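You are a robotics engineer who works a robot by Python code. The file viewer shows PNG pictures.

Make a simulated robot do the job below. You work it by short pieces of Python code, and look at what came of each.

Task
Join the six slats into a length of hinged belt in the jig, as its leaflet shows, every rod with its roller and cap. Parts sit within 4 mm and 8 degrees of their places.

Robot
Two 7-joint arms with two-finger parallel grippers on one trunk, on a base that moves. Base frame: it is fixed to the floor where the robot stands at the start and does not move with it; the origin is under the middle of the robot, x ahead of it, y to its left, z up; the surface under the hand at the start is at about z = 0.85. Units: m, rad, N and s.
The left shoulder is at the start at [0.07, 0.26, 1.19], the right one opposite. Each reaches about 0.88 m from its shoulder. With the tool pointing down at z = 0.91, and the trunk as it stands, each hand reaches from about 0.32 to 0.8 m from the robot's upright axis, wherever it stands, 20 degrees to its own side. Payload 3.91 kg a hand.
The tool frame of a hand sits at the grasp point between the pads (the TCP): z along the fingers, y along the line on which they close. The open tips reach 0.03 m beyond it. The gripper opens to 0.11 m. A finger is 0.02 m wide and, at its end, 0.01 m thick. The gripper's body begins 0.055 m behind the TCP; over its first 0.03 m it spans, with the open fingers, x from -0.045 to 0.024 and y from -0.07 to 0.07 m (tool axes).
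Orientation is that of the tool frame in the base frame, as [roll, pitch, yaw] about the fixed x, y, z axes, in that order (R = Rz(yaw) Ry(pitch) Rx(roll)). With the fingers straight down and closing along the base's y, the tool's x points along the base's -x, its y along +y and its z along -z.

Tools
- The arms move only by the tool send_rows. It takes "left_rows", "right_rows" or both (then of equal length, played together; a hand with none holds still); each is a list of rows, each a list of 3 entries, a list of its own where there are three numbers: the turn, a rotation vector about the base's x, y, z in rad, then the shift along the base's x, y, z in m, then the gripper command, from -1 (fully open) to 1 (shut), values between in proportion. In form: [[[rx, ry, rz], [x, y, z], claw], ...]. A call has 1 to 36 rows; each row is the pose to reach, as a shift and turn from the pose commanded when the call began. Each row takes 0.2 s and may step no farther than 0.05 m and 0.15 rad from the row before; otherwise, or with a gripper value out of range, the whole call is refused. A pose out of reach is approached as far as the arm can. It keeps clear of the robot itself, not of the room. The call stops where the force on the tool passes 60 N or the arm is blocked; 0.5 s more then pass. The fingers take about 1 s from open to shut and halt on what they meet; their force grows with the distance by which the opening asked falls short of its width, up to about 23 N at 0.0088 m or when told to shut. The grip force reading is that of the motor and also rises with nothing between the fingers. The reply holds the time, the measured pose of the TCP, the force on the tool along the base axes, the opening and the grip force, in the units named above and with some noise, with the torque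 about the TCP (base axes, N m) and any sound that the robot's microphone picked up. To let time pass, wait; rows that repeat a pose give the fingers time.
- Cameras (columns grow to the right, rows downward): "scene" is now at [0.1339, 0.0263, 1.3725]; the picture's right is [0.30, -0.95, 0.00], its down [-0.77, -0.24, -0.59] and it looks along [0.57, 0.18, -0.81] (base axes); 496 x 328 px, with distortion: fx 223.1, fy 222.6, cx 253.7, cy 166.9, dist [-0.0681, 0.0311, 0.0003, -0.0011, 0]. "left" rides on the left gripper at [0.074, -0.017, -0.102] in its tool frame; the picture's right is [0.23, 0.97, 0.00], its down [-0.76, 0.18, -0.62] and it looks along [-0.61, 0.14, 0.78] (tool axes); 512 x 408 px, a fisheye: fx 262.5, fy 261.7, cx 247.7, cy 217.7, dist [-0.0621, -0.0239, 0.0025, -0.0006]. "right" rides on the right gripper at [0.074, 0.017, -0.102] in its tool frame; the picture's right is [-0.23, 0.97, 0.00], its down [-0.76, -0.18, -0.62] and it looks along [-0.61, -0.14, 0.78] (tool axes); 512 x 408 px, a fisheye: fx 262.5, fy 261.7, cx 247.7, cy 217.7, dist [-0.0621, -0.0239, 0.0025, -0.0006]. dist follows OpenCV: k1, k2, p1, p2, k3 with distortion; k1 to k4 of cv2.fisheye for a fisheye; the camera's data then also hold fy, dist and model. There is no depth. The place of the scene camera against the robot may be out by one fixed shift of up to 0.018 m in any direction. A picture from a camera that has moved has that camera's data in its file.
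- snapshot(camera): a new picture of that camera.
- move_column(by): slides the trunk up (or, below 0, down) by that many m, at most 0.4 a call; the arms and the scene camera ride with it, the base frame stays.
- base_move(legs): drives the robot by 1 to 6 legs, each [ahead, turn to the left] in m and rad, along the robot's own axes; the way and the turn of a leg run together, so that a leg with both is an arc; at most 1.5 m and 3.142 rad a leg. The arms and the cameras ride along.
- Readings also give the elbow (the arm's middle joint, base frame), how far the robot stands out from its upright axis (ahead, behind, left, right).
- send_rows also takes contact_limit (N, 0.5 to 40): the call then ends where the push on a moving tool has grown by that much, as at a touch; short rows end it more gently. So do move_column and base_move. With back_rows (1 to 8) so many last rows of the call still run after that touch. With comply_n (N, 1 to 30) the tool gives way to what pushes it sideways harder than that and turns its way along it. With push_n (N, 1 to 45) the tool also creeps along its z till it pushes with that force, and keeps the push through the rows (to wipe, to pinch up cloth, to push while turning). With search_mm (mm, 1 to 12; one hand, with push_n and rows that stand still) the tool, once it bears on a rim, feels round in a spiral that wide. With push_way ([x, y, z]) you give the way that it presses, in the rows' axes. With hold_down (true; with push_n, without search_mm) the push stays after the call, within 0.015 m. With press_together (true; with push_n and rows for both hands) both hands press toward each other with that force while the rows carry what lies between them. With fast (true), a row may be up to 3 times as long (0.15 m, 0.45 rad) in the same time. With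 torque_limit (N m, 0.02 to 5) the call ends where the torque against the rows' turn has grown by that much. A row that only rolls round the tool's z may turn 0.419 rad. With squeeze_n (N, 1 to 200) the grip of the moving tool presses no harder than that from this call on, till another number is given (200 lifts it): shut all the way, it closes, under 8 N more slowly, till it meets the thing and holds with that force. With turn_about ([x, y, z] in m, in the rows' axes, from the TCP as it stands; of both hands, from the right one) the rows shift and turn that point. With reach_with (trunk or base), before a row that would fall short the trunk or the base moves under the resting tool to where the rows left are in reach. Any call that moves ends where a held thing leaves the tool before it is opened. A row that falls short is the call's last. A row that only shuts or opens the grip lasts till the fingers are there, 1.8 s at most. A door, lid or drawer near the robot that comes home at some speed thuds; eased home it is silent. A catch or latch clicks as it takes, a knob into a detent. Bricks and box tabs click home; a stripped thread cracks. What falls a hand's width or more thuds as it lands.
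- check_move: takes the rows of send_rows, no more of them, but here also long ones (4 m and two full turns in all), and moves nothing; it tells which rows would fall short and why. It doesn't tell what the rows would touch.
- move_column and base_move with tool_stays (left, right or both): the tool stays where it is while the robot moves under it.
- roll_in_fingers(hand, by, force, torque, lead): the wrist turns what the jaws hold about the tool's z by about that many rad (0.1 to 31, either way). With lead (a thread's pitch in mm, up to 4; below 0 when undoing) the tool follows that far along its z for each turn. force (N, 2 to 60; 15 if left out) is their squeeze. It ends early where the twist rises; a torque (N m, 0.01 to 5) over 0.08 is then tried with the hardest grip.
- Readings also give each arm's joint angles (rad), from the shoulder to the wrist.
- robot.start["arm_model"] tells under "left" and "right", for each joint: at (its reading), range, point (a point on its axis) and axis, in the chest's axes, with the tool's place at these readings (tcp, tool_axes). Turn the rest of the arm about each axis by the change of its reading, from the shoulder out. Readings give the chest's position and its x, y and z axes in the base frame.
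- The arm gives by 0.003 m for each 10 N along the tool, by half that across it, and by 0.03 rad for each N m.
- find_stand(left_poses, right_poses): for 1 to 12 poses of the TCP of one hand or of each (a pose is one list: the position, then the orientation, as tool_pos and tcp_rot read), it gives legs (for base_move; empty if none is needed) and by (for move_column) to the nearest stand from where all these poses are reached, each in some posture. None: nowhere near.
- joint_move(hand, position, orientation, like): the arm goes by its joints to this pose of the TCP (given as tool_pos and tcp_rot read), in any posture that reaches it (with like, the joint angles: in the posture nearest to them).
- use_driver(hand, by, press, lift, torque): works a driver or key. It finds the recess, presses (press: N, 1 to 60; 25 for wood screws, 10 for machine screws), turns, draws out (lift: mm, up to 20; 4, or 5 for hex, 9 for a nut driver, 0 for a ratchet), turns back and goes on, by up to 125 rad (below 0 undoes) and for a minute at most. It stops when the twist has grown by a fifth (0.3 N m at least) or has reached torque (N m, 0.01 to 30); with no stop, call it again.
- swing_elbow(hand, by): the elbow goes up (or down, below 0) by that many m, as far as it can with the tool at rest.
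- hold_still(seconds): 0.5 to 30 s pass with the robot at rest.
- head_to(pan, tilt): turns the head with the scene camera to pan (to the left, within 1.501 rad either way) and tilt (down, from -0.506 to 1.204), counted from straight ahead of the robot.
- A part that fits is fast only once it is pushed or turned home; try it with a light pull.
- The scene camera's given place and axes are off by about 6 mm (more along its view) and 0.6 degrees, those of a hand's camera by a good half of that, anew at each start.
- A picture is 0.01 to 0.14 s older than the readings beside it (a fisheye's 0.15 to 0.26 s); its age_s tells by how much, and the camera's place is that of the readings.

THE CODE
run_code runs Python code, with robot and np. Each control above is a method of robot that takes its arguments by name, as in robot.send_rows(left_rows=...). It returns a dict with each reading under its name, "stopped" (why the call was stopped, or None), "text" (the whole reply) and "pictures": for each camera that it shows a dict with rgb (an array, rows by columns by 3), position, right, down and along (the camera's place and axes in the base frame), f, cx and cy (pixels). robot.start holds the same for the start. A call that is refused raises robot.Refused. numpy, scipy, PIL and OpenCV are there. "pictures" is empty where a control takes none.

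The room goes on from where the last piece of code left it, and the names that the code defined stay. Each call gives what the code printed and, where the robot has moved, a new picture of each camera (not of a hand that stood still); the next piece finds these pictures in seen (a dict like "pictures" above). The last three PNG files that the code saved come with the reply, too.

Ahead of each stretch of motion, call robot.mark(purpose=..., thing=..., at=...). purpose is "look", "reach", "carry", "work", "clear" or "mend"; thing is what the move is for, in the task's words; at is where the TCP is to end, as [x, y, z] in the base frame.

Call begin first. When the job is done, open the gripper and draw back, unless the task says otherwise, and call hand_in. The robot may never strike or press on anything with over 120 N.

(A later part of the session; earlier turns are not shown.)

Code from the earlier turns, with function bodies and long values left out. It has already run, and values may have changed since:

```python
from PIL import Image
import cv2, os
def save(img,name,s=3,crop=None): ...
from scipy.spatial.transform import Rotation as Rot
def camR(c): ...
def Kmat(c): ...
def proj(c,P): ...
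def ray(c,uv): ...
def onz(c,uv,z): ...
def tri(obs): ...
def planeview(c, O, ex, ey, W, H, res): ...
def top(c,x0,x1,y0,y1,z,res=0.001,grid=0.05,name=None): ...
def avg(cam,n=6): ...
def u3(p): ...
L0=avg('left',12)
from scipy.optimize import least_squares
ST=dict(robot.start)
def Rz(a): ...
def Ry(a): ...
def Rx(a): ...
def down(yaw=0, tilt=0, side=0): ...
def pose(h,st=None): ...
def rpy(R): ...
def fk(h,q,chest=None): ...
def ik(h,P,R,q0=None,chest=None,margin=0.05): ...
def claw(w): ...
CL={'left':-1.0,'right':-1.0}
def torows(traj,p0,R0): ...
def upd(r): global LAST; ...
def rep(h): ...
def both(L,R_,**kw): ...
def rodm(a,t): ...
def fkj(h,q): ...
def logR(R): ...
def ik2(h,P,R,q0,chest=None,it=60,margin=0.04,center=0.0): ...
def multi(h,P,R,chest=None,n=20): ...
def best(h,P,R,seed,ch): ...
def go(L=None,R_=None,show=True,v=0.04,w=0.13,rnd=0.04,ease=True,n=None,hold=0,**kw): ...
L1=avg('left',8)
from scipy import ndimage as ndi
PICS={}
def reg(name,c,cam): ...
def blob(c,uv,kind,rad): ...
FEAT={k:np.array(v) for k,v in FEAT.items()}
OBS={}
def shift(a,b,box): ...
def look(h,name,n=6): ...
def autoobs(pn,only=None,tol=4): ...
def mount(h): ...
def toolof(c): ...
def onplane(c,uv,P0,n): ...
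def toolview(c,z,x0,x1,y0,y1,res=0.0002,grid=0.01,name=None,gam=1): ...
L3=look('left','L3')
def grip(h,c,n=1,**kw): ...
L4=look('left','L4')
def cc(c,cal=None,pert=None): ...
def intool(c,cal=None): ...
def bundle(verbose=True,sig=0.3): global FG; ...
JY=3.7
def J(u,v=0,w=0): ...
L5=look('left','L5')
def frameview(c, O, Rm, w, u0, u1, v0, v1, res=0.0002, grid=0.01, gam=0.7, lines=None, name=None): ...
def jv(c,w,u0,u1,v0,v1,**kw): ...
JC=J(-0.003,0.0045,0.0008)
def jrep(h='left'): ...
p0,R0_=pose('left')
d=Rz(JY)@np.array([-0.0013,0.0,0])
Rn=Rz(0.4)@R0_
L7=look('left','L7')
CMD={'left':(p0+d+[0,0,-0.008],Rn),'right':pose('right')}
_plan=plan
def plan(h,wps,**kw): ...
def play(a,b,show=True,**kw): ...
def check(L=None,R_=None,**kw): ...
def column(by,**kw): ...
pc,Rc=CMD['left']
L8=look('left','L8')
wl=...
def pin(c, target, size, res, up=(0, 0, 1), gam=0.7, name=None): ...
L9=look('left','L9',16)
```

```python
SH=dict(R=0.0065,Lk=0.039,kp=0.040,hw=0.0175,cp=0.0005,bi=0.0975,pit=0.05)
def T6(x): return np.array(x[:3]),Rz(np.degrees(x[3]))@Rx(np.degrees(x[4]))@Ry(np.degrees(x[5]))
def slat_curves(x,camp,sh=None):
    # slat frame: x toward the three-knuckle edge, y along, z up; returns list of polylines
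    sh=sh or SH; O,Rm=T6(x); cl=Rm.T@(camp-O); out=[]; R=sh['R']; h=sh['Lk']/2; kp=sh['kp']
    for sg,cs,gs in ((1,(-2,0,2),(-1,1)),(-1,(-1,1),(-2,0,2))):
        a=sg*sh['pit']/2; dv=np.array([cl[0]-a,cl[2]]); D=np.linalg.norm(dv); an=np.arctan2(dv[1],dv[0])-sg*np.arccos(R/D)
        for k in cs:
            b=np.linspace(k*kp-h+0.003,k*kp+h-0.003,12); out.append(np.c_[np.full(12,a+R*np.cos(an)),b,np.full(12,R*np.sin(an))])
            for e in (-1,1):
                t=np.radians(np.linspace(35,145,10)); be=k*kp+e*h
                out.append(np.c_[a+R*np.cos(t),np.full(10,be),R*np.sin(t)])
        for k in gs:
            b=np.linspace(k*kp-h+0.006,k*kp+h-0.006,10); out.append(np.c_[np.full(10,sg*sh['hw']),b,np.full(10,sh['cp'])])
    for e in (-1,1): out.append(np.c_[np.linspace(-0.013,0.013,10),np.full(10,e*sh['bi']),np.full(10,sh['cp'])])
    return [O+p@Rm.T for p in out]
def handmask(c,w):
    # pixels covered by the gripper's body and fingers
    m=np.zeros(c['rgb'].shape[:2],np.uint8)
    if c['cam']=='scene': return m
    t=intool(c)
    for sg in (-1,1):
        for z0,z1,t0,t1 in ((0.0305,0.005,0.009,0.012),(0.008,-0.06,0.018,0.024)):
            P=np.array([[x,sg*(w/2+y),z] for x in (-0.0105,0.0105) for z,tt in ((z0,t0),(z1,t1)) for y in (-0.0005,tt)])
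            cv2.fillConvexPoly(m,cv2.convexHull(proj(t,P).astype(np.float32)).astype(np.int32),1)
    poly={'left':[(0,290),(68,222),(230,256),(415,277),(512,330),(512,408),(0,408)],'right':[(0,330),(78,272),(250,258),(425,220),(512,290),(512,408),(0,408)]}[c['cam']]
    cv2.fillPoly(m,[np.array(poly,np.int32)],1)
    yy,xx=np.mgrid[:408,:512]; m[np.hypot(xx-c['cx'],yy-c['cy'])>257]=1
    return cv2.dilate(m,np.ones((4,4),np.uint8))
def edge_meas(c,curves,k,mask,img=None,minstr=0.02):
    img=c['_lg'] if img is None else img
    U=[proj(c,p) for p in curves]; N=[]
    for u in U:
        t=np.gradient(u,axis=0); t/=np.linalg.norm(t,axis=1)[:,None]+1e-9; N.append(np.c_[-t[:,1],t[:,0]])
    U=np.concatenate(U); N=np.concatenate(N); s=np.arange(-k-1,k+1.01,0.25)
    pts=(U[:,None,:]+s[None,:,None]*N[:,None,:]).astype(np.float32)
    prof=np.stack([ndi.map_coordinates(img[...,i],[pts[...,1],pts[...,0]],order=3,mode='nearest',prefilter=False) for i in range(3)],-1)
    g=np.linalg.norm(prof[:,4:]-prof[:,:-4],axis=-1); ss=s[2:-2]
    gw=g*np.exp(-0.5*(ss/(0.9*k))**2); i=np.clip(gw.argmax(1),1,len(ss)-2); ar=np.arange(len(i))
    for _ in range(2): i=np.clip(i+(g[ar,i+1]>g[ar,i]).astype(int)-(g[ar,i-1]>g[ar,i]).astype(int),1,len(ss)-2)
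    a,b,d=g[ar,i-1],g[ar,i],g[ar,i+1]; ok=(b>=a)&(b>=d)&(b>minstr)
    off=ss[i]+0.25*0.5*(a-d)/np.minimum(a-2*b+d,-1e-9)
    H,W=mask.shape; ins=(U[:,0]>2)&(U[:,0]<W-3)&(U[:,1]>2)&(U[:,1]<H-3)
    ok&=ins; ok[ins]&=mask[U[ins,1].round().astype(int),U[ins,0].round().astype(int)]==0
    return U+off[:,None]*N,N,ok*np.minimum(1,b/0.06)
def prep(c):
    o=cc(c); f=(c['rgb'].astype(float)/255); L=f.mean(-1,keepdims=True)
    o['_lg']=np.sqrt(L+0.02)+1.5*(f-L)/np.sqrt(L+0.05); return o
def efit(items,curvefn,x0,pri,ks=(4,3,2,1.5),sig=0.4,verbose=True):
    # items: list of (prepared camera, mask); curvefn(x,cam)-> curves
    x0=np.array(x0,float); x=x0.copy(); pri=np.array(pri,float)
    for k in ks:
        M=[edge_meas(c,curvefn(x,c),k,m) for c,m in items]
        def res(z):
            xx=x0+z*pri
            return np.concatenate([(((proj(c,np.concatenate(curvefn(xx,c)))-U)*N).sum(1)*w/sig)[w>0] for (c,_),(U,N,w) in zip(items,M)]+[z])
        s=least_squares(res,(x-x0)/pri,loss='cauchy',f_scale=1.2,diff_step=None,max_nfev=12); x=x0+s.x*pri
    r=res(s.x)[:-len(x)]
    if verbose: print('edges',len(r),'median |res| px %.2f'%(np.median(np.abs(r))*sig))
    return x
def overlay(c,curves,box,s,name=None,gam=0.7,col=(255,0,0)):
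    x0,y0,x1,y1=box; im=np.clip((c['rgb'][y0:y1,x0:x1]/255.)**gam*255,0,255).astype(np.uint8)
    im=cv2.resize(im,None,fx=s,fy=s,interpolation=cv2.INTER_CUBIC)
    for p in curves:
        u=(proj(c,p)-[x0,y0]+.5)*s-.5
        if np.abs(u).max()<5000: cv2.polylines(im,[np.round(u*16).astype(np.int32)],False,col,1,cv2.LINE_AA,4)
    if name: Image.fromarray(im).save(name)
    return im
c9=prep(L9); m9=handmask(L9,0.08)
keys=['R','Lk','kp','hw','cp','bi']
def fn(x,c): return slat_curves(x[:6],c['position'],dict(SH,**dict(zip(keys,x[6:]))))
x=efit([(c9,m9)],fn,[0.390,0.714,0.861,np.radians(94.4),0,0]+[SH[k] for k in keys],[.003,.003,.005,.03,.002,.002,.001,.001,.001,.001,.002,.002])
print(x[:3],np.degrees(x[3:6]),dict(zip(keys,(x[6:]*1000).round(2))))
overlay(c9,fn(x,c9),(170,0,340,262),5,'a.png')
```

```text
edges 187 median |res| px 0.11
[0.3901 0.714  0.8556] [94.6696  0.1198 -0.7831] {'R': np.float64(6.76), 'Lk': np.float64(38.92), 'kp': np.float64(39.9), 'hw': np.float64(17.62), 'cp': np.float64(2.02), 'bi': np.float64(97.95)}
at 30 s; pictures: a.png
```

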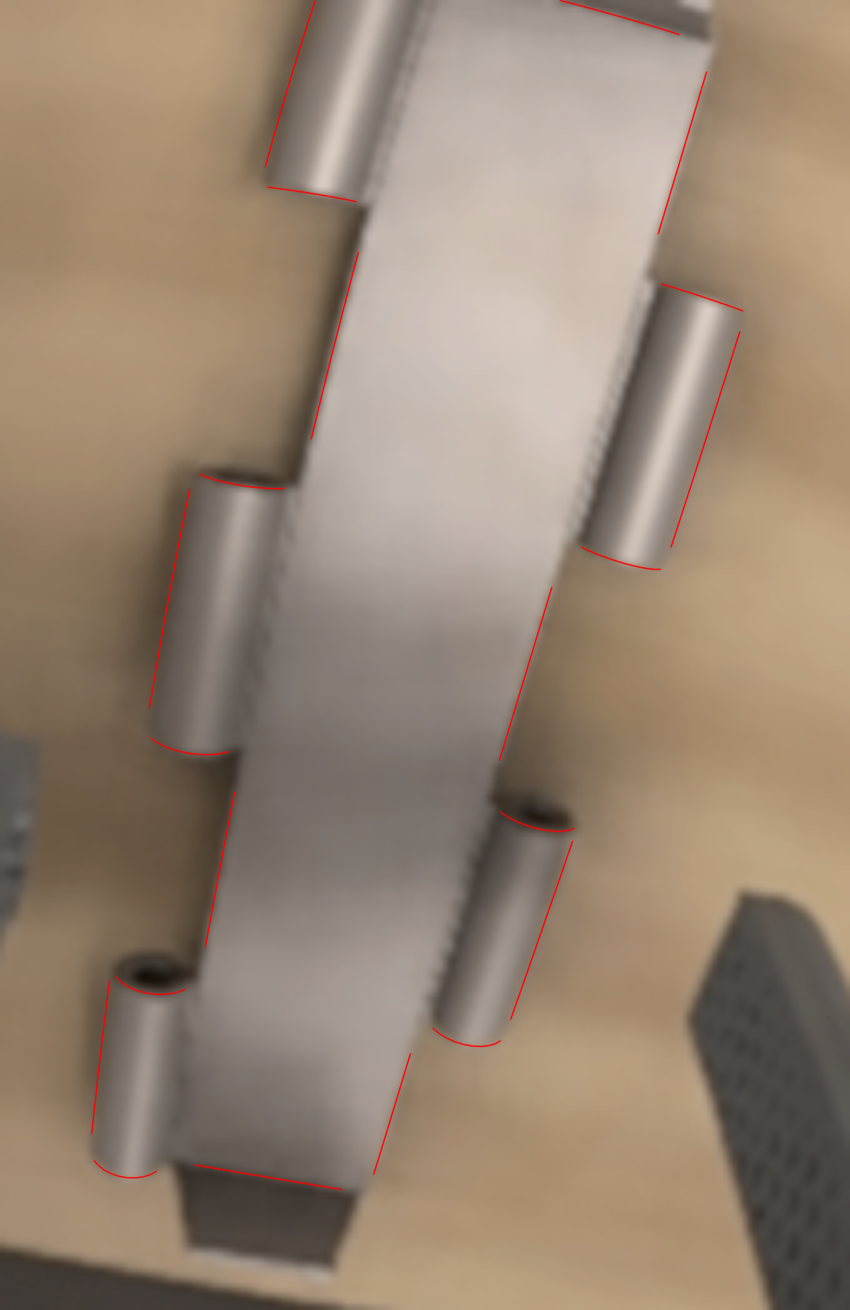

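```python
SH.update(R=0.00675,Lk=0.039,kp=0.04,hw=0.0176,cp=0.002,bi=0.098)
def fitslat(pics,x0,pri=(.003,.003,.003,.02,.01,.02),ks=(4,3,2,1.5),extra=None,verbose=True):
    its=[(prep(c),handmask(c,w)|(extra if extra is not None else 0)) for c,w in pics]
    return efit(its,lambda x,c: slat_curves(x,c['position']),x0,pri,ks,verbose=verbose)
def pj(x): return 'jig mm %s yaw %.2f pitch %.2f roll %.2f'%((Rz(JY).T@(x[:3]-JC)*1000).round(1),np.degrees(x[3])-JY,np.degrees(x[4]),np.degrees(x[5]))
for c,w in ((L1,0.11),(L3,0.03),(L4,0.0136)):
    x=fitslat([(c,w)],[0.390,0.052,0.8555,np.radians(177.3),0,0]); print(c['name'],x[:3],np.degrees(x[3:]))
xA=fitslat([(L9,0.08)],[0.3901,0.714,0.8556,np.radians(94.67),0,0]); print('A',xA[:3],np.degrees(xA[3:]))
JS=dict(hw=0.0177,hl=0.1005)
def jig_curves(x,ribs,edges=None,js=None):
    js=js or JS; O,Rm=T6(x); out=[]
    for k in ribs:
        for e in (-1,1):
            if edges is None or (k,e) in edges: out.append(np.c_[np.full(30,k*0.05+e*js['hw']),np.linspace(-0.095,0.095,30),np.zeros(30)])
            out.append(np.c_[k*0.05+np.r_[np.linspace(-0.016,-0.010,4)],np.full(4,e*js['hl']),np.zeros(4)]); out.append(np.c_[k*0.05+np.r_[np.linspace(0.010,0.016,4)],np.full(4,e*js['hl']),np.zeros(4)])
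    return [O+p@Rm.T for p in out]
for c,w in ((L5,0.0136),(L7,0.0136),(L8,0.024)):
    x=fitslat([(c,w)],np.r_[J(0.05,-0.001,0.005) if c is not L5 else J(0.048,-0.002,0.028),np.radians(JY),0,0]); print(c['name'],pj(x))
xF=x
c8=prep(L8)
overlay(c8,slat_curves(xF,c8['position'])+jig_curves(np.r_[JC,np.radians(JY),0,0],[0,2,3,4]),(30,0,420,262),4,'a.png')
```

```text
edges 220 median |res| px 0.17
L1 [0.3904 0.0525 0.8534] [177.121   -0.3128  -0.794 ]
edges 143 median |res| px 0.16
L3 [0.3908 0.0517 0.8536] [177.2264   0.5447  -0.1054]
edges 94 median |res| px 0.20
L4 [0.3906 0.0517 0.8547] [177.2496   0.4401   0.388 ]
edges 182 median |res| px 0.12
A [0.39   0.714  0.8555] [94.6691  0.1036 -0.8776]
edges 101 median |res| px 0.14
L5 jig mm [48.6 -2.  25. ] yaw -0.24 pitch 0.43 roll 0.99
edges 103 median |res| px 0.25
L7 jig mm [50.5 -2.1  3.6] yaw 0.20 pitch 0.49 roll -0.53
edges 110 median |res| px 0.27
L8 jig mm [50.6 -1.2  3.1] yaw 0.05 pitch 0.53 roll 0.34
at 30 s; pictures: a.png
```

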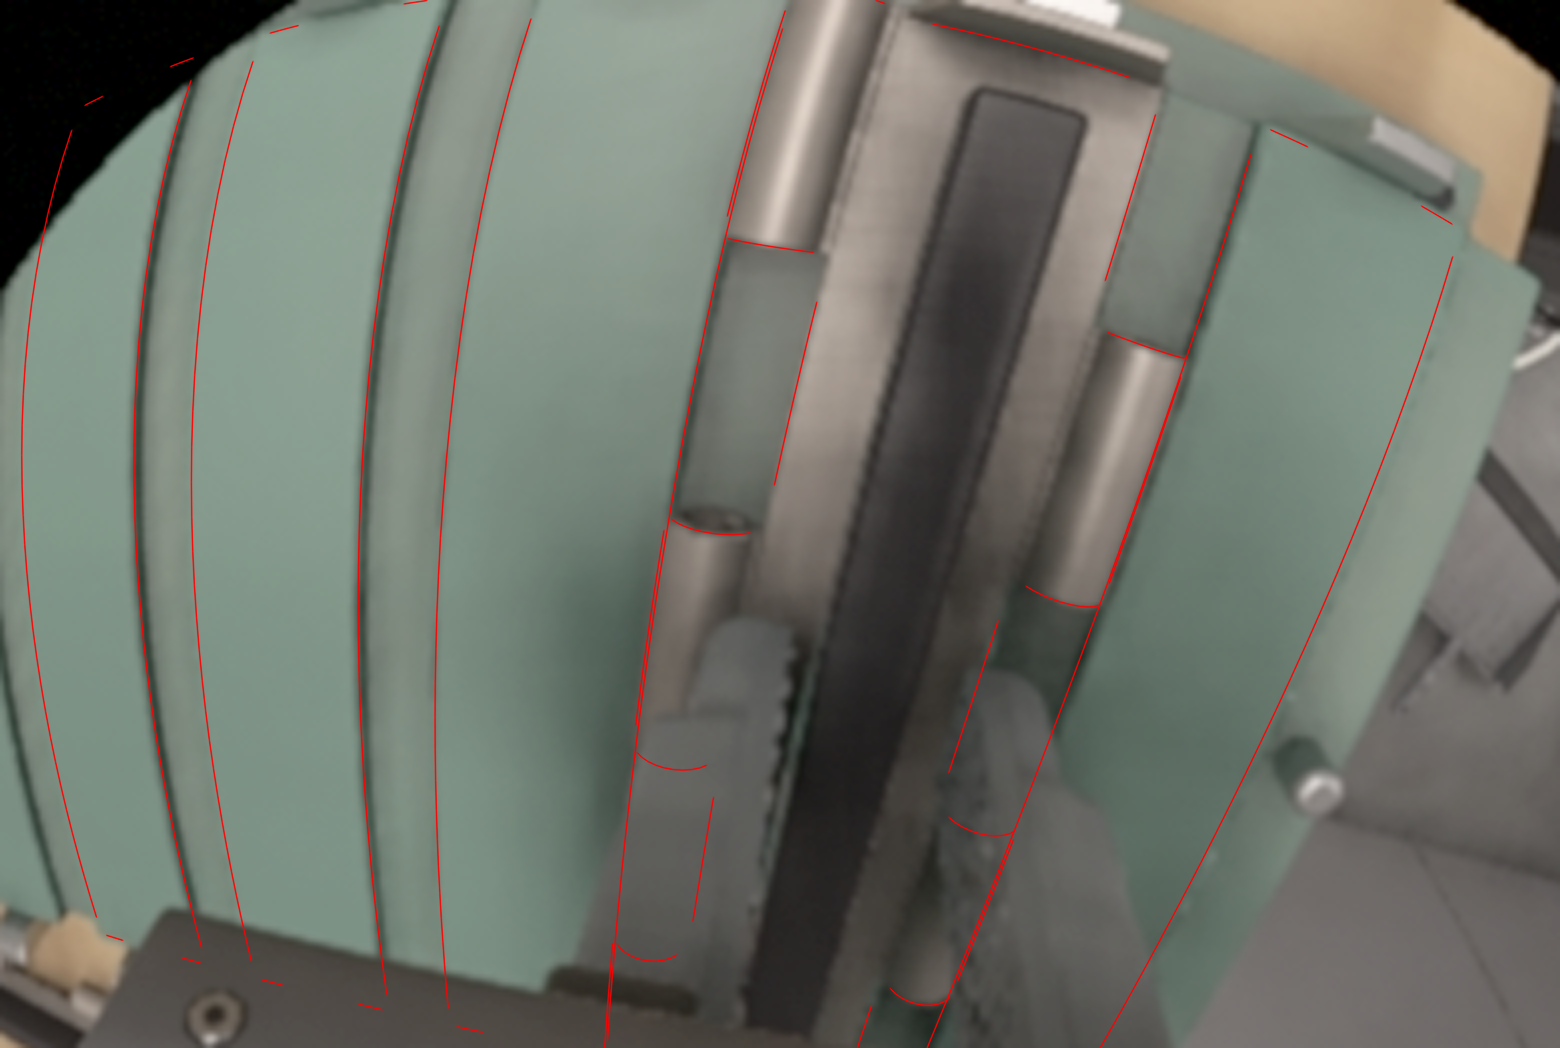

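```python
def corr(h,c):
    # commanded minus actual (mean of reading and camera place) for the picture c
    pt,Rt=toolof(c); return CMD[h][0]-pt
def rel(h,c,Pdes,Rdes):
    pt,Rt=toolof(c); return CMD[h][0]+(np.array(Pdes)-pt),Rdes
O,Rm=T6(xA); yawA=np.degrees(xA[3])
P=O+Rm[:,1]*0.02; P[2]=xA[2]-0.002+0.0286
print(P,corr('left',L9),toolof(L9)[0],pose('left')[0])
P=P+0.5*corr('left',L9)
go(L=[(P+[0,0,0.02],down(yawA+90)),(P,None,claw(0.074))],v=0.015,rnd=0.01)
grip('left',1.0)
L10=look('left','L10'); w=ST['left_grip_width']
def inhand(c,x):
    pt,Rt=toolof(c); O,Rm=T6(x); return Rt.T@(O-pt),Rt.T@Rm
x=fitslat([(L10,w)],xA); print(x[:3],np.degrees(x[3:])); hp,hR=inhand(L10,x); print('in hand',hp*1000,hR.round(3))
c=prep(L10); overlay(c,slat_curves(x,c['position']),(130,0,400,270),4,'a.png')
```

```text
[0.3701 0.7123 0.8821] [-0.001   0.0011 -0.0017] [0.3766 0.7121 0.9267] [0.3769 0.713  0.9261]
t 31.5 rows 5 stopped: None
left p [0.3702 0.7123 0.8821] rpy [179.9   0.3   4.7] F [0.6, 0.4, 0.2] T [0.03, 0.0, 0.03] w 0.0736 gf 0.0
   err mm [ 0.6 -0.6  0.8] deg [-0.18  0.33  0.03] q [ 1.59  1.33 -2.22  1.18 -0.98  0.23 -1.57] chest z 1.2825
t 32.6 stopped None
left p [0.3691 0.7114 0.882 ] rpy [179.9   0.3   4.7] F [-0.5, -1.5, 1.0] T [0.05, 0.0, 0.0] w 0.0627 gf 22.7
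edges 146 median |res| px 0.19
[0.3897 0.7135 0.8547] [94.8069  0.2831 -0.4127]
in hand [21.0668  0.7022 27.7248] [[-0.003 -1.     0.001]
 [-1.     0.003  0.009]
 [-0.009 -0.001 -1.   ]]
at 33 s; pictures: scene, left, a.png
```

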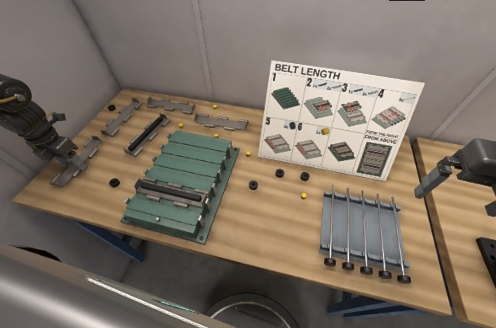

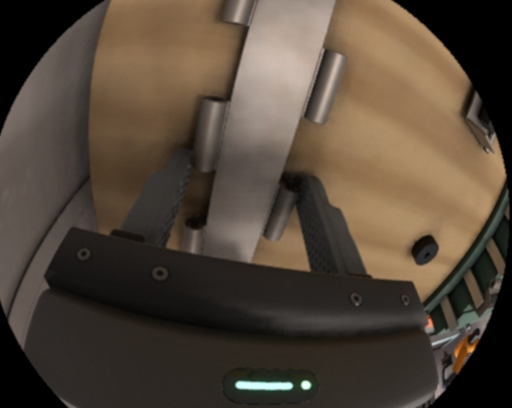

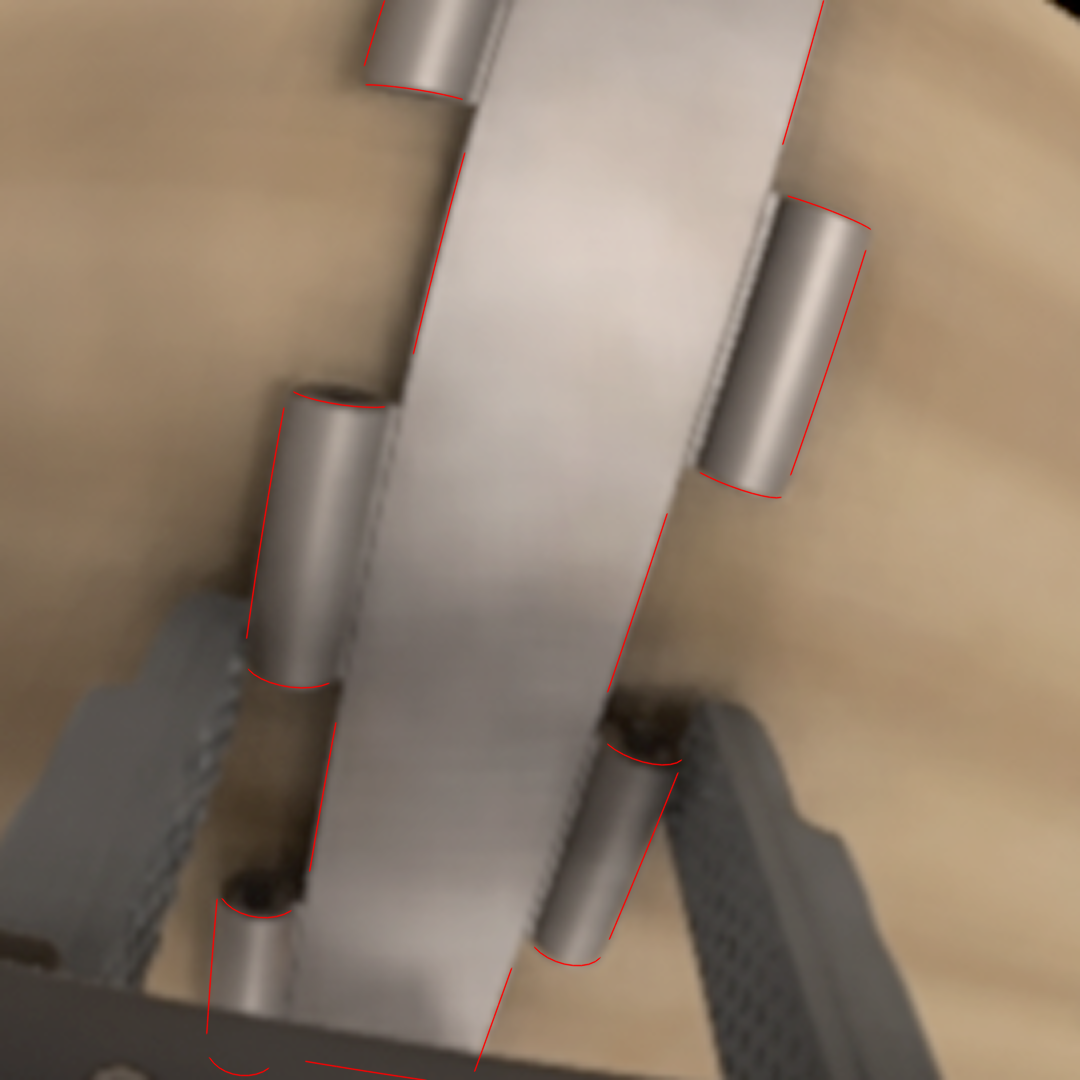

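```python
robot.mark(purpose='carry',thing='plain slat to the first bed of the jig',at=J(0.0,0.02,0.037).tolist())
column(0.075); rep('left')
def fromhand(c,hp,hR):
    pt,Rt=toolof(c); O=pt+Rt@hp; e=Rot.from_matrix(Rt@hR).as_euler('ZXY'); return np.r_[O,e]
def heldfit(c,hp,hR,**kw):
    x=fitslat([(c,ST['left_grip_width'])],fromhand(c,hp,hR),**kw); a,b=inhand(c,x)
    print('in hand',(a*1000).round(1),'turn deg',np.degrees(logR(b@np.array([[0,-1,0],[-1,0,0],[0,0,-1.]]).T*(1))).round(2) if b[1,0]<0 else np.degrees(logR(b@np.array([[0,1,0],[1,0,0],[0,0,-1.]]).T)).round(2)); return x,a,b
L11=look('left','L11'); x,hp,hR=heldfit(L11,hp,hR,ks=(6,4,3,2,1.5))
def toolfor(O,Rm,hp,hR):
    R=Rm@hR.T; return O-R@hp,R
Ph,Rh=toolfor(J(0.0005,-0.001,0.026),Rz(JY),hp,hR); print(Ph,np.degrees(rpy(Rh)))
wl=[([0.35,0.56,0.975],down(140)),(Ph+[0,0.02,0.015],Rh),(Ph,Rh)]
check(L=wl)
```

```text
t 34.1 column stopped None chest [0.0012, 0.0, 1.3569]
left p [0.3703 0.7128 0.9567] rpy [179.9   0.2   4.6] F [0.4, 0.2, -3.2] T [0.02, 0.07, -0.01] w 0.0626 gf 22.9
edges 142 median |res| px 0.23
in hand [20.9  0.9 29. ] turn deg [ 0.49 -1.76  0.03]
[0.3074 0.3463 0.9551] [179.5126  -1.7618 -86.2584]
15 rows: every row is in reach
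at 34 s; pictures: scene, right, left
```

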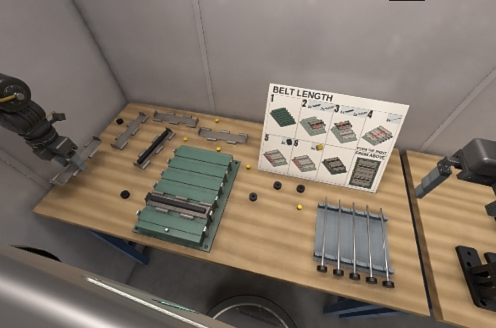

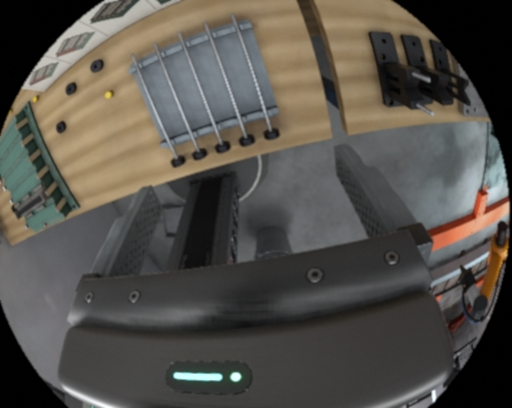

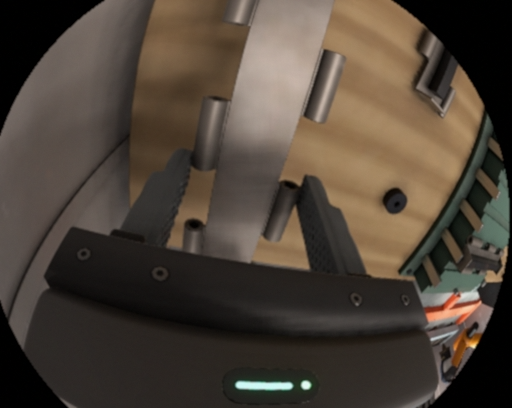

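```python
Ph,Rh=toolfor(J(-0.001,-0.001,0.028),Rz(JY),hp,hR)
wl=[([0.345,0.56,0.985],down(135)),(Ph+[-0.002,0.03,0.022],Rh),(Ph,Rh)]
if check(L=wl):
    go(L=wl,hold=3,rnd=0.03)
    L12=look('left','L12'); x,hp,hR=heldfit(L12,hp,hR,ks=(5,4,3,2,1.5)); print('held',pj(x))
    c=prep(L12); overlay(c,slat_curves(x,c['position'])+slat_curves(xF,c['position']),(100,0,400,270),5,'a.png')
```

```text
15 rows: every row is in reach
t 37.9 rows 18 stopped: None
left p [0.3086 0.3469 0.9591] rpy [179.7  -1.5 -85.9] F [1.3, -0.2, -2.2] T [0.08, -0.04, -0.01] w 0.0626 gf 22.3
   err mm [2.7 0.7 2. ] deg [ 0.28 -0.15  0.38] q [ 1.44  1.02 -2.1   2.33 -1.1  -0.46 -1.86] chest z 1.3642
edges 143 median |res| px 0.25
in hand [20.8  0.8 29.3] turn deg [ 0.53 -2.4   0.19]
held jig mm [ 2.1  0.5 28.6] yaw 0.17 pitch 0.93 roll -0.13
at 38 s; pictures: scene, left, a.png
```

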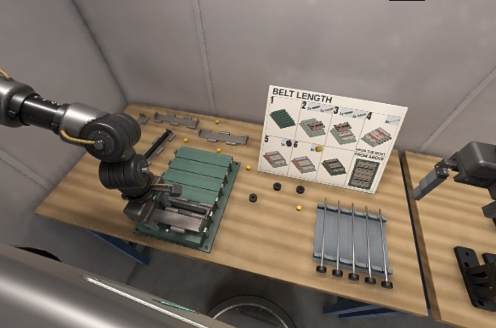

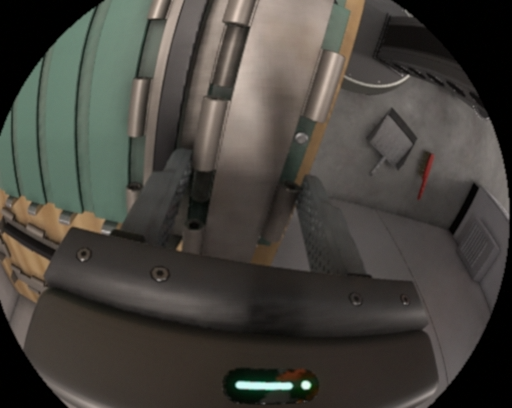

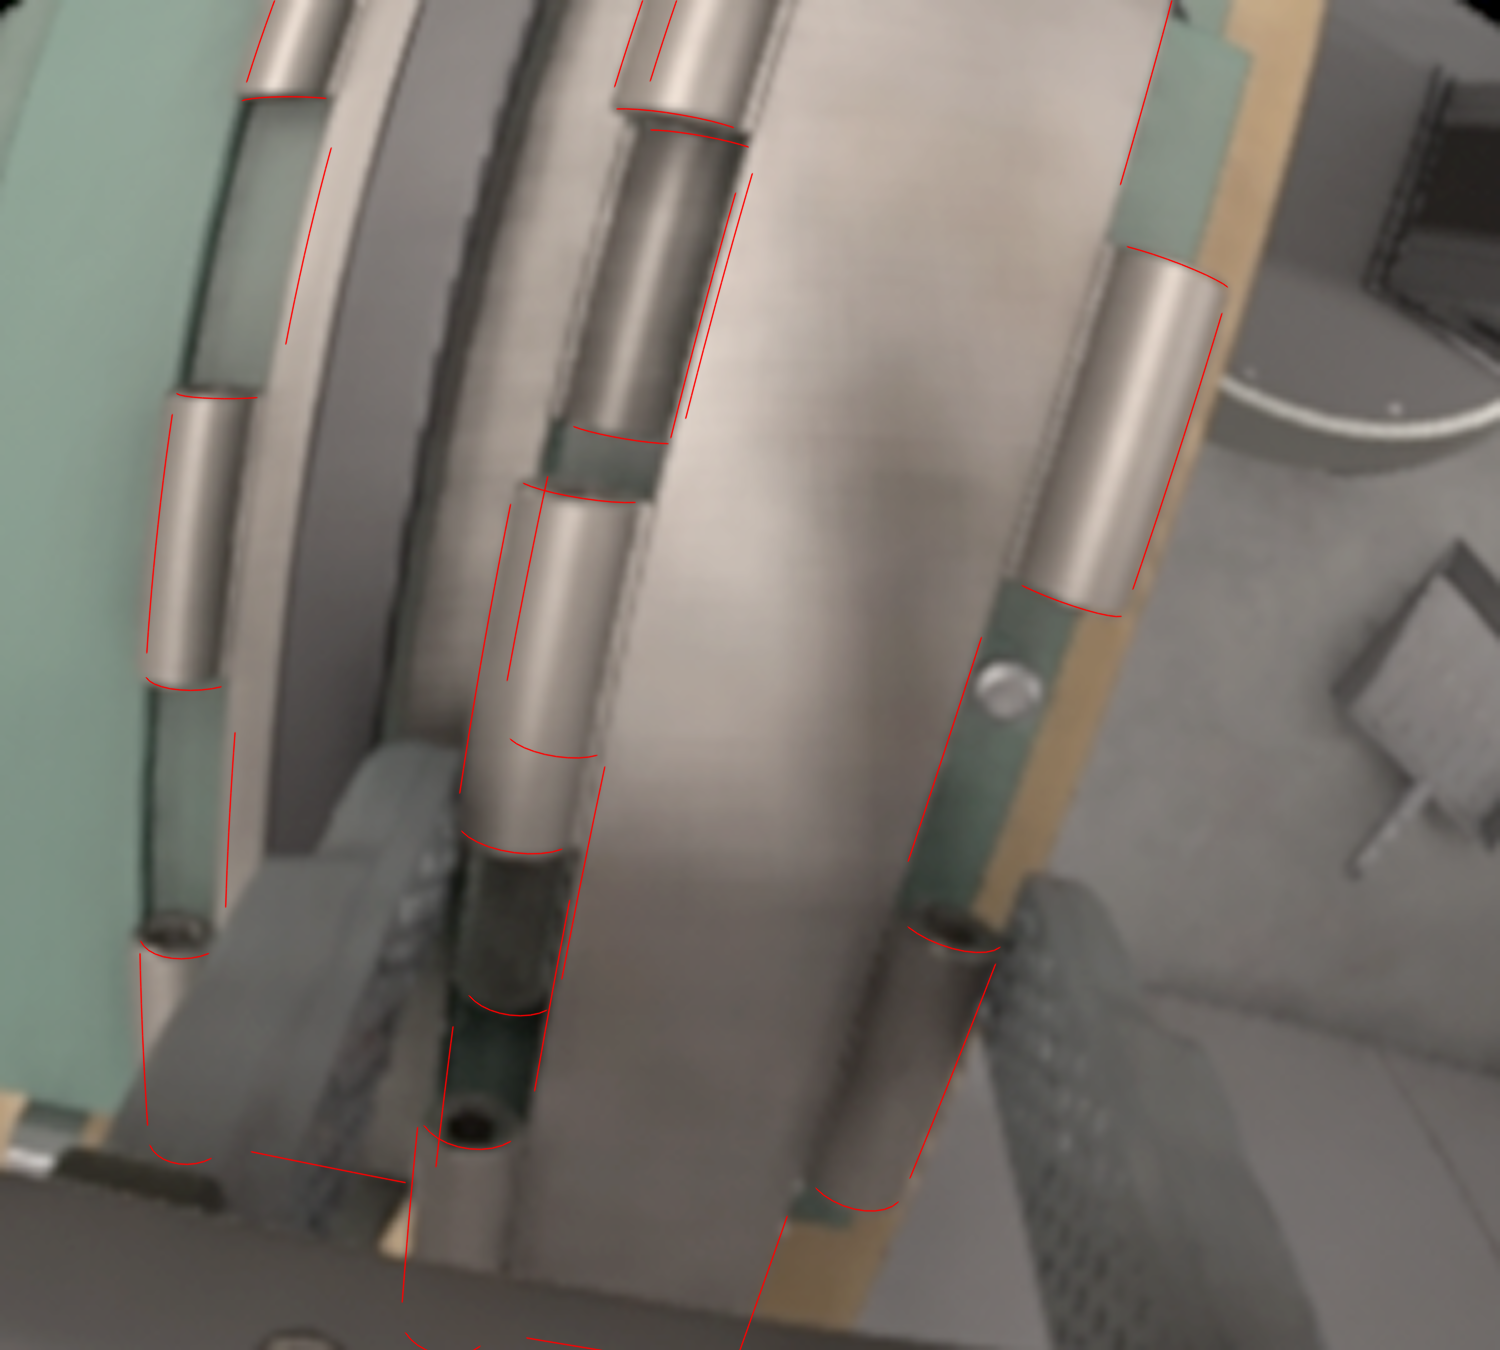

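```python
def slatmask(c,x,cleat=False,body=True):
    m=np.zeros(c['rgb'].shape[:2],np.uint8); O,Rm=T6(x); o=cc(c)
    def hull(P):
        u=proj(o,O+np.array(P)@Rm.T); u=u[np.abs(u).max(1)<3000]
        if len(u)>2: cv2.fillConvexPoly(m,np.round(cv2.convexHull(u.astype(np.float32))).astype(np.int32),1)
    for b in np.arange(-0.1,0.099,0.02):
        if body: hull([[a,bb,z] for a in(-0.018,0.018) for bb in (b,b+0.02) for z in(-0.003,0.002)])
        if cleat: hull([[a,np.clip(bb,-0.088,0.088),z] for a in(-0.007,0.007) for bb in (b,b+0.02) for z in(0.002,0.02)])
    if body:
        for a,cs in ((0.025,(-2,0,2)),(-0.025,(-1,1))):
            for k in cs: hull([[a+0.0068*np.cos(t),k*0.04+e,0.0068*np.sin(t)] for t in np.arange(0,6.28,0.5) for e in(-0.0195,0,0.0195)])
        for e in(-1,1): hull([[a*s,e*b,z] for a,z in((0.0176,0),(0.012,0.022)) for s in(-1,1) for b in(0.098,0.1)])
    return cv2.dilate(m,np.ones((4,4),np.uint8))
def relfit(c,xh,xn0,cleat=False,k=+1):
    w=ST['left_grip_width']
    xn=fitslat([(c,w)],xn0,pri=(.002,.002,.002,.01,.004,.004),extra=slatmask(c,xh)|slatmask(c,xn0,cleat,False))
    print('held',pj(xh)); print('nbr ',pj(xn))
    On,Rn=T6(xn); d=Rn.T@(xh[:3]-On)+np.array([k*0.05,0,0]); print('held rel. to its seat mm',(d*1000).round(2),'yaw %.2f'%np.degrees(xh[3]-xn[3]))
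    return xn,d
xn,d=relfit(L12,x,xF,True)
print(toolof(L12)[0],pose('left')[0],CMD['left'][0])
```

```text
edges 82 median |res| px 0.18
held jig mm [ 2.1  0.5 28.6] yaw 0.17 pitch 0.93 roll -0.13
nbr  jig mm [51.8 -1.6  3.2] yaw -0.02 pitch 0.50 roll 0.21
held rel. to its seat mm [ 0.14  2.37 25.19] yaw 0.19
[0.3086 0.3477 0.9582] [0.3086 0.3469 0.9591] [0.3059 0.3462 0.9571]
at 38 s; pictures: none, as the robot has not moved
```

```python
def nudge(h,dj,about=None,rot=(0,0,0)):
    # shift (jig axes, mm) and turn (deg about jig axes) of the commanded pose about a point
    pc,Rc=CMD[h]; Rj=Rz(JY); dR=Rot.from_rotvec(Rj@np.radians(rot)).as_matrix()
    pm=pose(h)[0]; a=pm if about is None else np.array(about)
    return pc+Rj@np.array(dj)/1000+(dR@(pm-a)-(pm-a)),dR@Rc
P,R=nudge('left',(-0.4,-2.4,-9),x[:3],(-0.4,0,-0.2))
go(L=[(P,R)],v=0.004,hold=3)
L13=look('left','L13'); x,hp,hR=heldfit(L13,hp,hR); xn,d=relfit(L13,x,xn,True)
```

```text
t 39.4 rows 7 stopped: None
left p [0.307  0.3449 0.9494] rpy [179.3  -2.  -86.3] F [-0.3, -0.5, -3.3] T [0.1, 0.03, 0.01] w 0.0626 gf 22.1
   err mm [1.2 0.9 1.4] deg [0.14 0.19 0.11] q [ 1.42  1.02 -2.09  2.31 -1.07 -0.47 -1.9 ] chest z 1.3642
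edges 152 median |res| px 0.23
in hand [20.8  0.9 29. ] turn deg [ 0.11 -2.32  0.15]
edges 87 median |res| px 0.21
held jig mm [-0.7 -2.2 21.4] yaw -0.23 pitch 0.23 roll 0.53
nbr  jig mm [49.5 -1.8  3.8] yaw 0.00 pitch 0.47 roll -0.19
held rel. to its seat mm [-0.23 -0.3  17.76] yaw -0.24
at 39 s; pictures: scene, left
```

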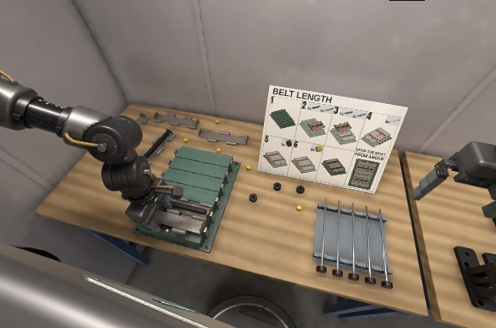

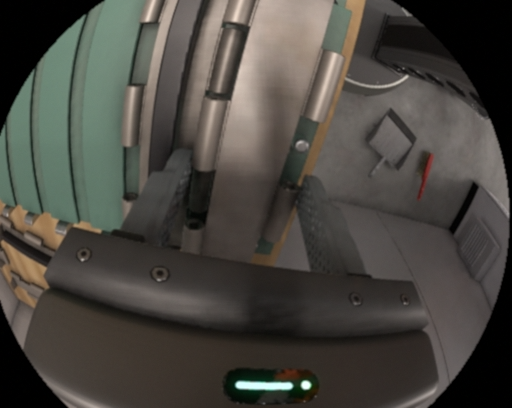

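```python
P,R=nudge('left',(0,0.25,-14),x[:3],(0,0,0.15))
go(L=[(P,R)],v=0.0025,hold=2,contact_limit=5)
L14=look('left','L14'); x,hp,hR=heldfit(L14,hp,hR)
xn=fitslat([(L14,0.0626)],xn,pri=(.002,.002,.002,.01,.004,.004),extra=slatmask(L14,x)|slatmask(L14,xn,True,False)); xn,d=relfit(L14,x,xn,True)
c=prep(L14); overlay(c,slat_curves(x,c['position'])+slat_curves(xn,c['position']),(100,0,400,270),4,'a.png')
```

```text
t 41.5 rows 10 stopped: stopped in row 8 (left hand): the force on the tool changed by as much as was asked; the commanded pose now li
left p [0.3067 0.3444 0.938 ] rpy [179.3  -2.1 -86.3] F [0.1, -1.4, -2.2] T [0.06, -0.04, -0.02] w 0.0626 gf 23.0
   err mm [1.  0.1 4. ] deg [ 0.09  0.18 -0.04] q [ 1.38  1.01 -2.09  2.28 -1.05 -0.49 -1.92] chest z 1.3642
edges 152 median |res| px 0.25
in hand [20.8  0.9 28.8] turn deg [-0.21 -2.25  0.13]
edges 79 median |res| px 0.22
edges 79 median |res| px 0.16
held jig mm [-1.3 -3.   9.9] yaw -0.25 pitch 0.15 roll 0.94
nbr  jig mm [49.9 -1.9  2. ] yaw 0.63 pitch 0.57 roll -3.21
held rel. to its seat mm [-0.67 -0.43 10.78] yaw -0.88
at 41 s; pictures: scene, left, a.png
```

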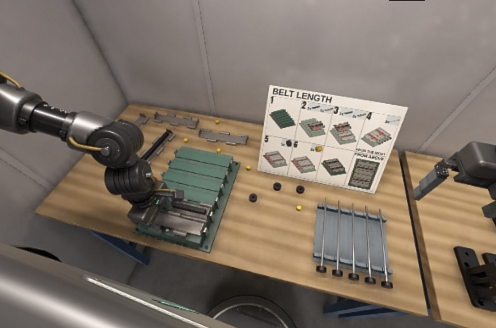

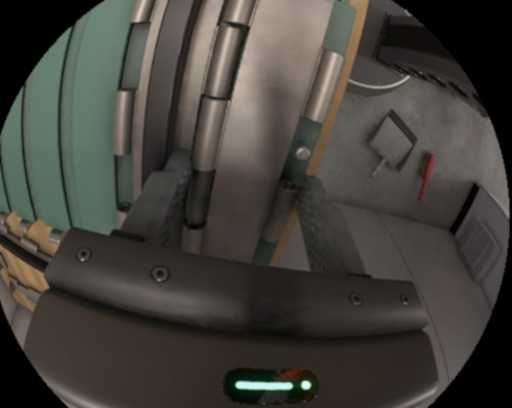

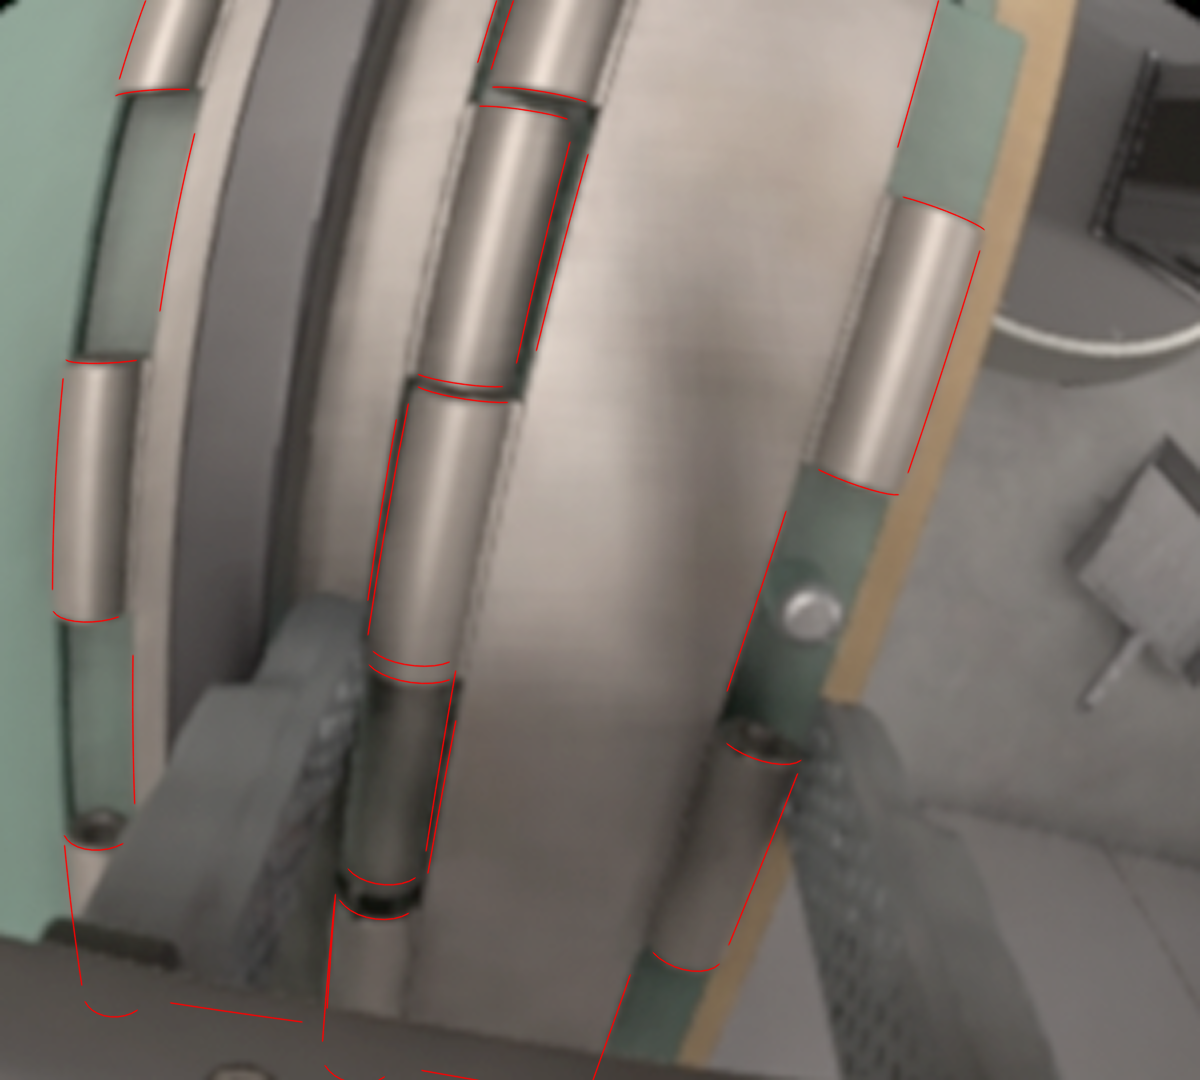

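```python
t=intool(L3); t['rgb']=np.clip((t['rgb']/255.)**0.55*255,0,255).astype(np.uint8)
res=0.0001
im=planeview(t,[0.0093,0.005,0.04],[0,1,0],[0,0,-1],0.05,0.09,res).copy()
for z in np.arange(-0.045,0.04,0.005):
    v=int(round((0.04-z)/res)); cv2.putText(im,'%d'%round(z*1000),(2,v+4),0,0.4,(255,255,0),1)
    for y in np.arange(0,0.04,0.005): cv2.drawMarker(im,(int(round((y+0.0148+0.0005-0.005)/res)),v),(0,255,255),cv2.MARKER_CROSS,7,1)
Image.fromarray(im).save('a.png')
S14=look('scene','S14'); save(S14['rgb'],'b.png',12,(120,170,230,250))
```

```text
at 41 s; pictures: a.png, b.png
```

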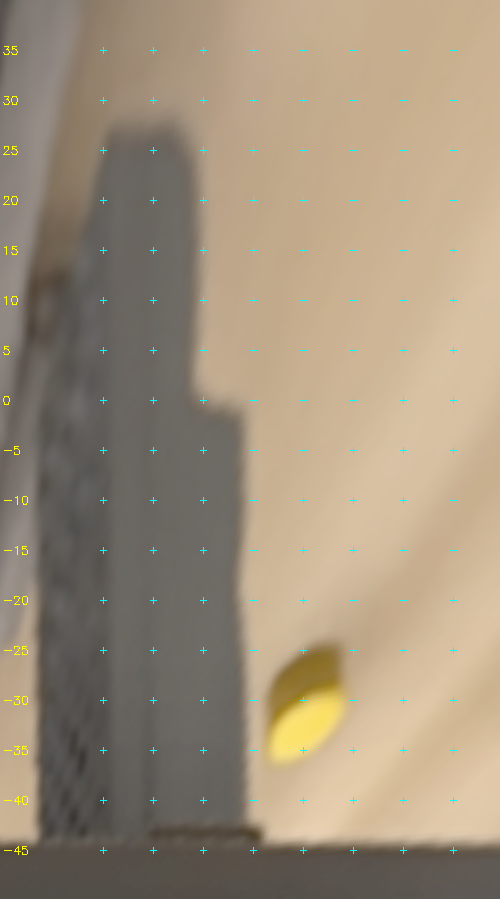

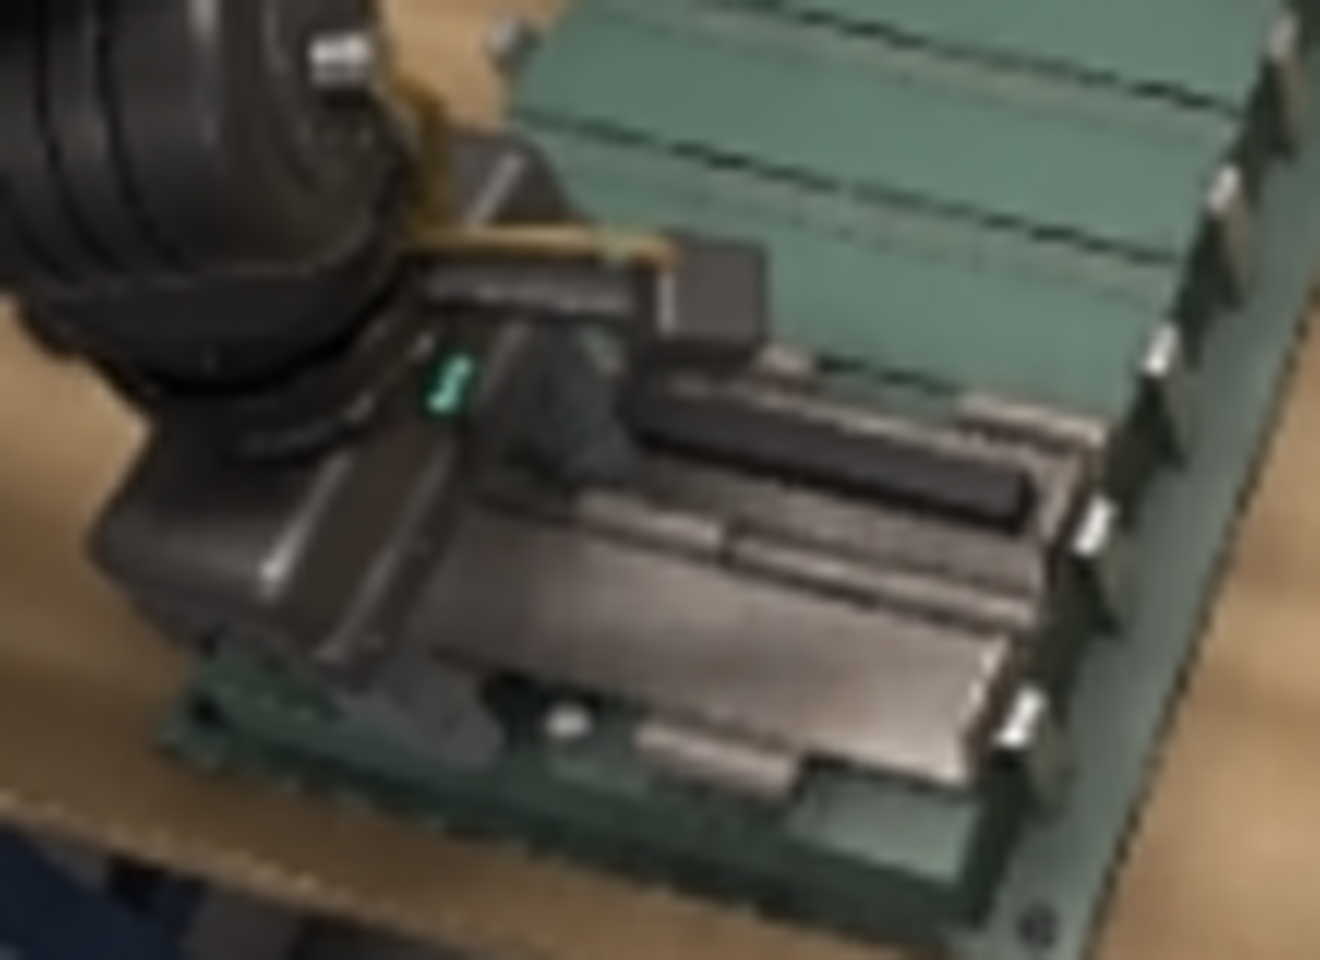

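```python
robot.mark(purpose='clear',thing='plain slat',at=[0.307,0.345,0.99])
P,R=nudge('left',(0.2,0.2,0.4))
play([(P,R,claw(0.066))]*4,None)
L15=look('left','L15')
def fitpair(c,xa0,xb0,ca=False,cb=False):
    w=ST['left_grip_width']; pri=(.002,.002,.002,.01,.004,.004)
    cl=(slatmask(c,xa0,True,False) if ca else 0)|(slatmask(c,xb0,True,False) if cb else 0)
    def cv_(x,cam):
        out=[]
        for xx,skip in ((x[:6],(0,3,6)),(x[6:],(11,14))):
            cs=slat_curves(xx,cam['position']); out+=[p for i,p in enumerate(cs) if i not in skip]
        return out
    x=efit([(prep(c),handmask(c,w)|cl)],cv_,np.r_[xa0,xb0],pri*2,ks=(3,2,1.2,1))
    a,b=x[:6],x[6:]; print('near',pj(a)); print('far ',pj(b))
    Ob,Rb=T6(b); print('near rel. far (mm)',((Rb.T@(a[:3]-Ob)+[0.05,0,0])*1000).round(2),'yaw %.2f'%np.degrees(a[3]-b[3]))
    return a,b
def seat(k,du=0,dv=-0.0015): return np.r_[J(0.05*k+du,dv,0.0038),np.radians(JY),0.008,0]
a,b=fitpair(L15,seat(0,-0.001),seat(1),cb=True)
c=prep(L15); overlay(c,slat_curves(a,c['position'])+slat_curves(b,c['position']),(100,0,400,270),4,'a.png')
```

```text
t 42.4 rows 4 stopped: None
left p [0.3076 0.3445 0.9396] rpy [179.3  -1.9 -85.9] F [-0.1, -0.2, 0.3] T [-0.01, 0.01, 0.0] w 0.0657 gf 0.0
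   err mm [ 0.7 -0.1  1.2] deg [0.11 0.01 0.4 ] q [ 1.38  1.01 -2.09  2.28 -1.05 -0.49 -1.92] chest z 1.3633
edges 238 median |res| px 0.19
near jig mm [-0.7 -2.3  3.9] yaw -0.74 pitch 0.54 roll -0.49
far  jig mm [50.5 -2.1  4. ] yaw 0.24 pitch 0.59 roll 0.01
near rel. far (mm) [-1.19  0.03 -0.14] yaw -0.98
at 42 s; pictures: scene, left, a.png
```

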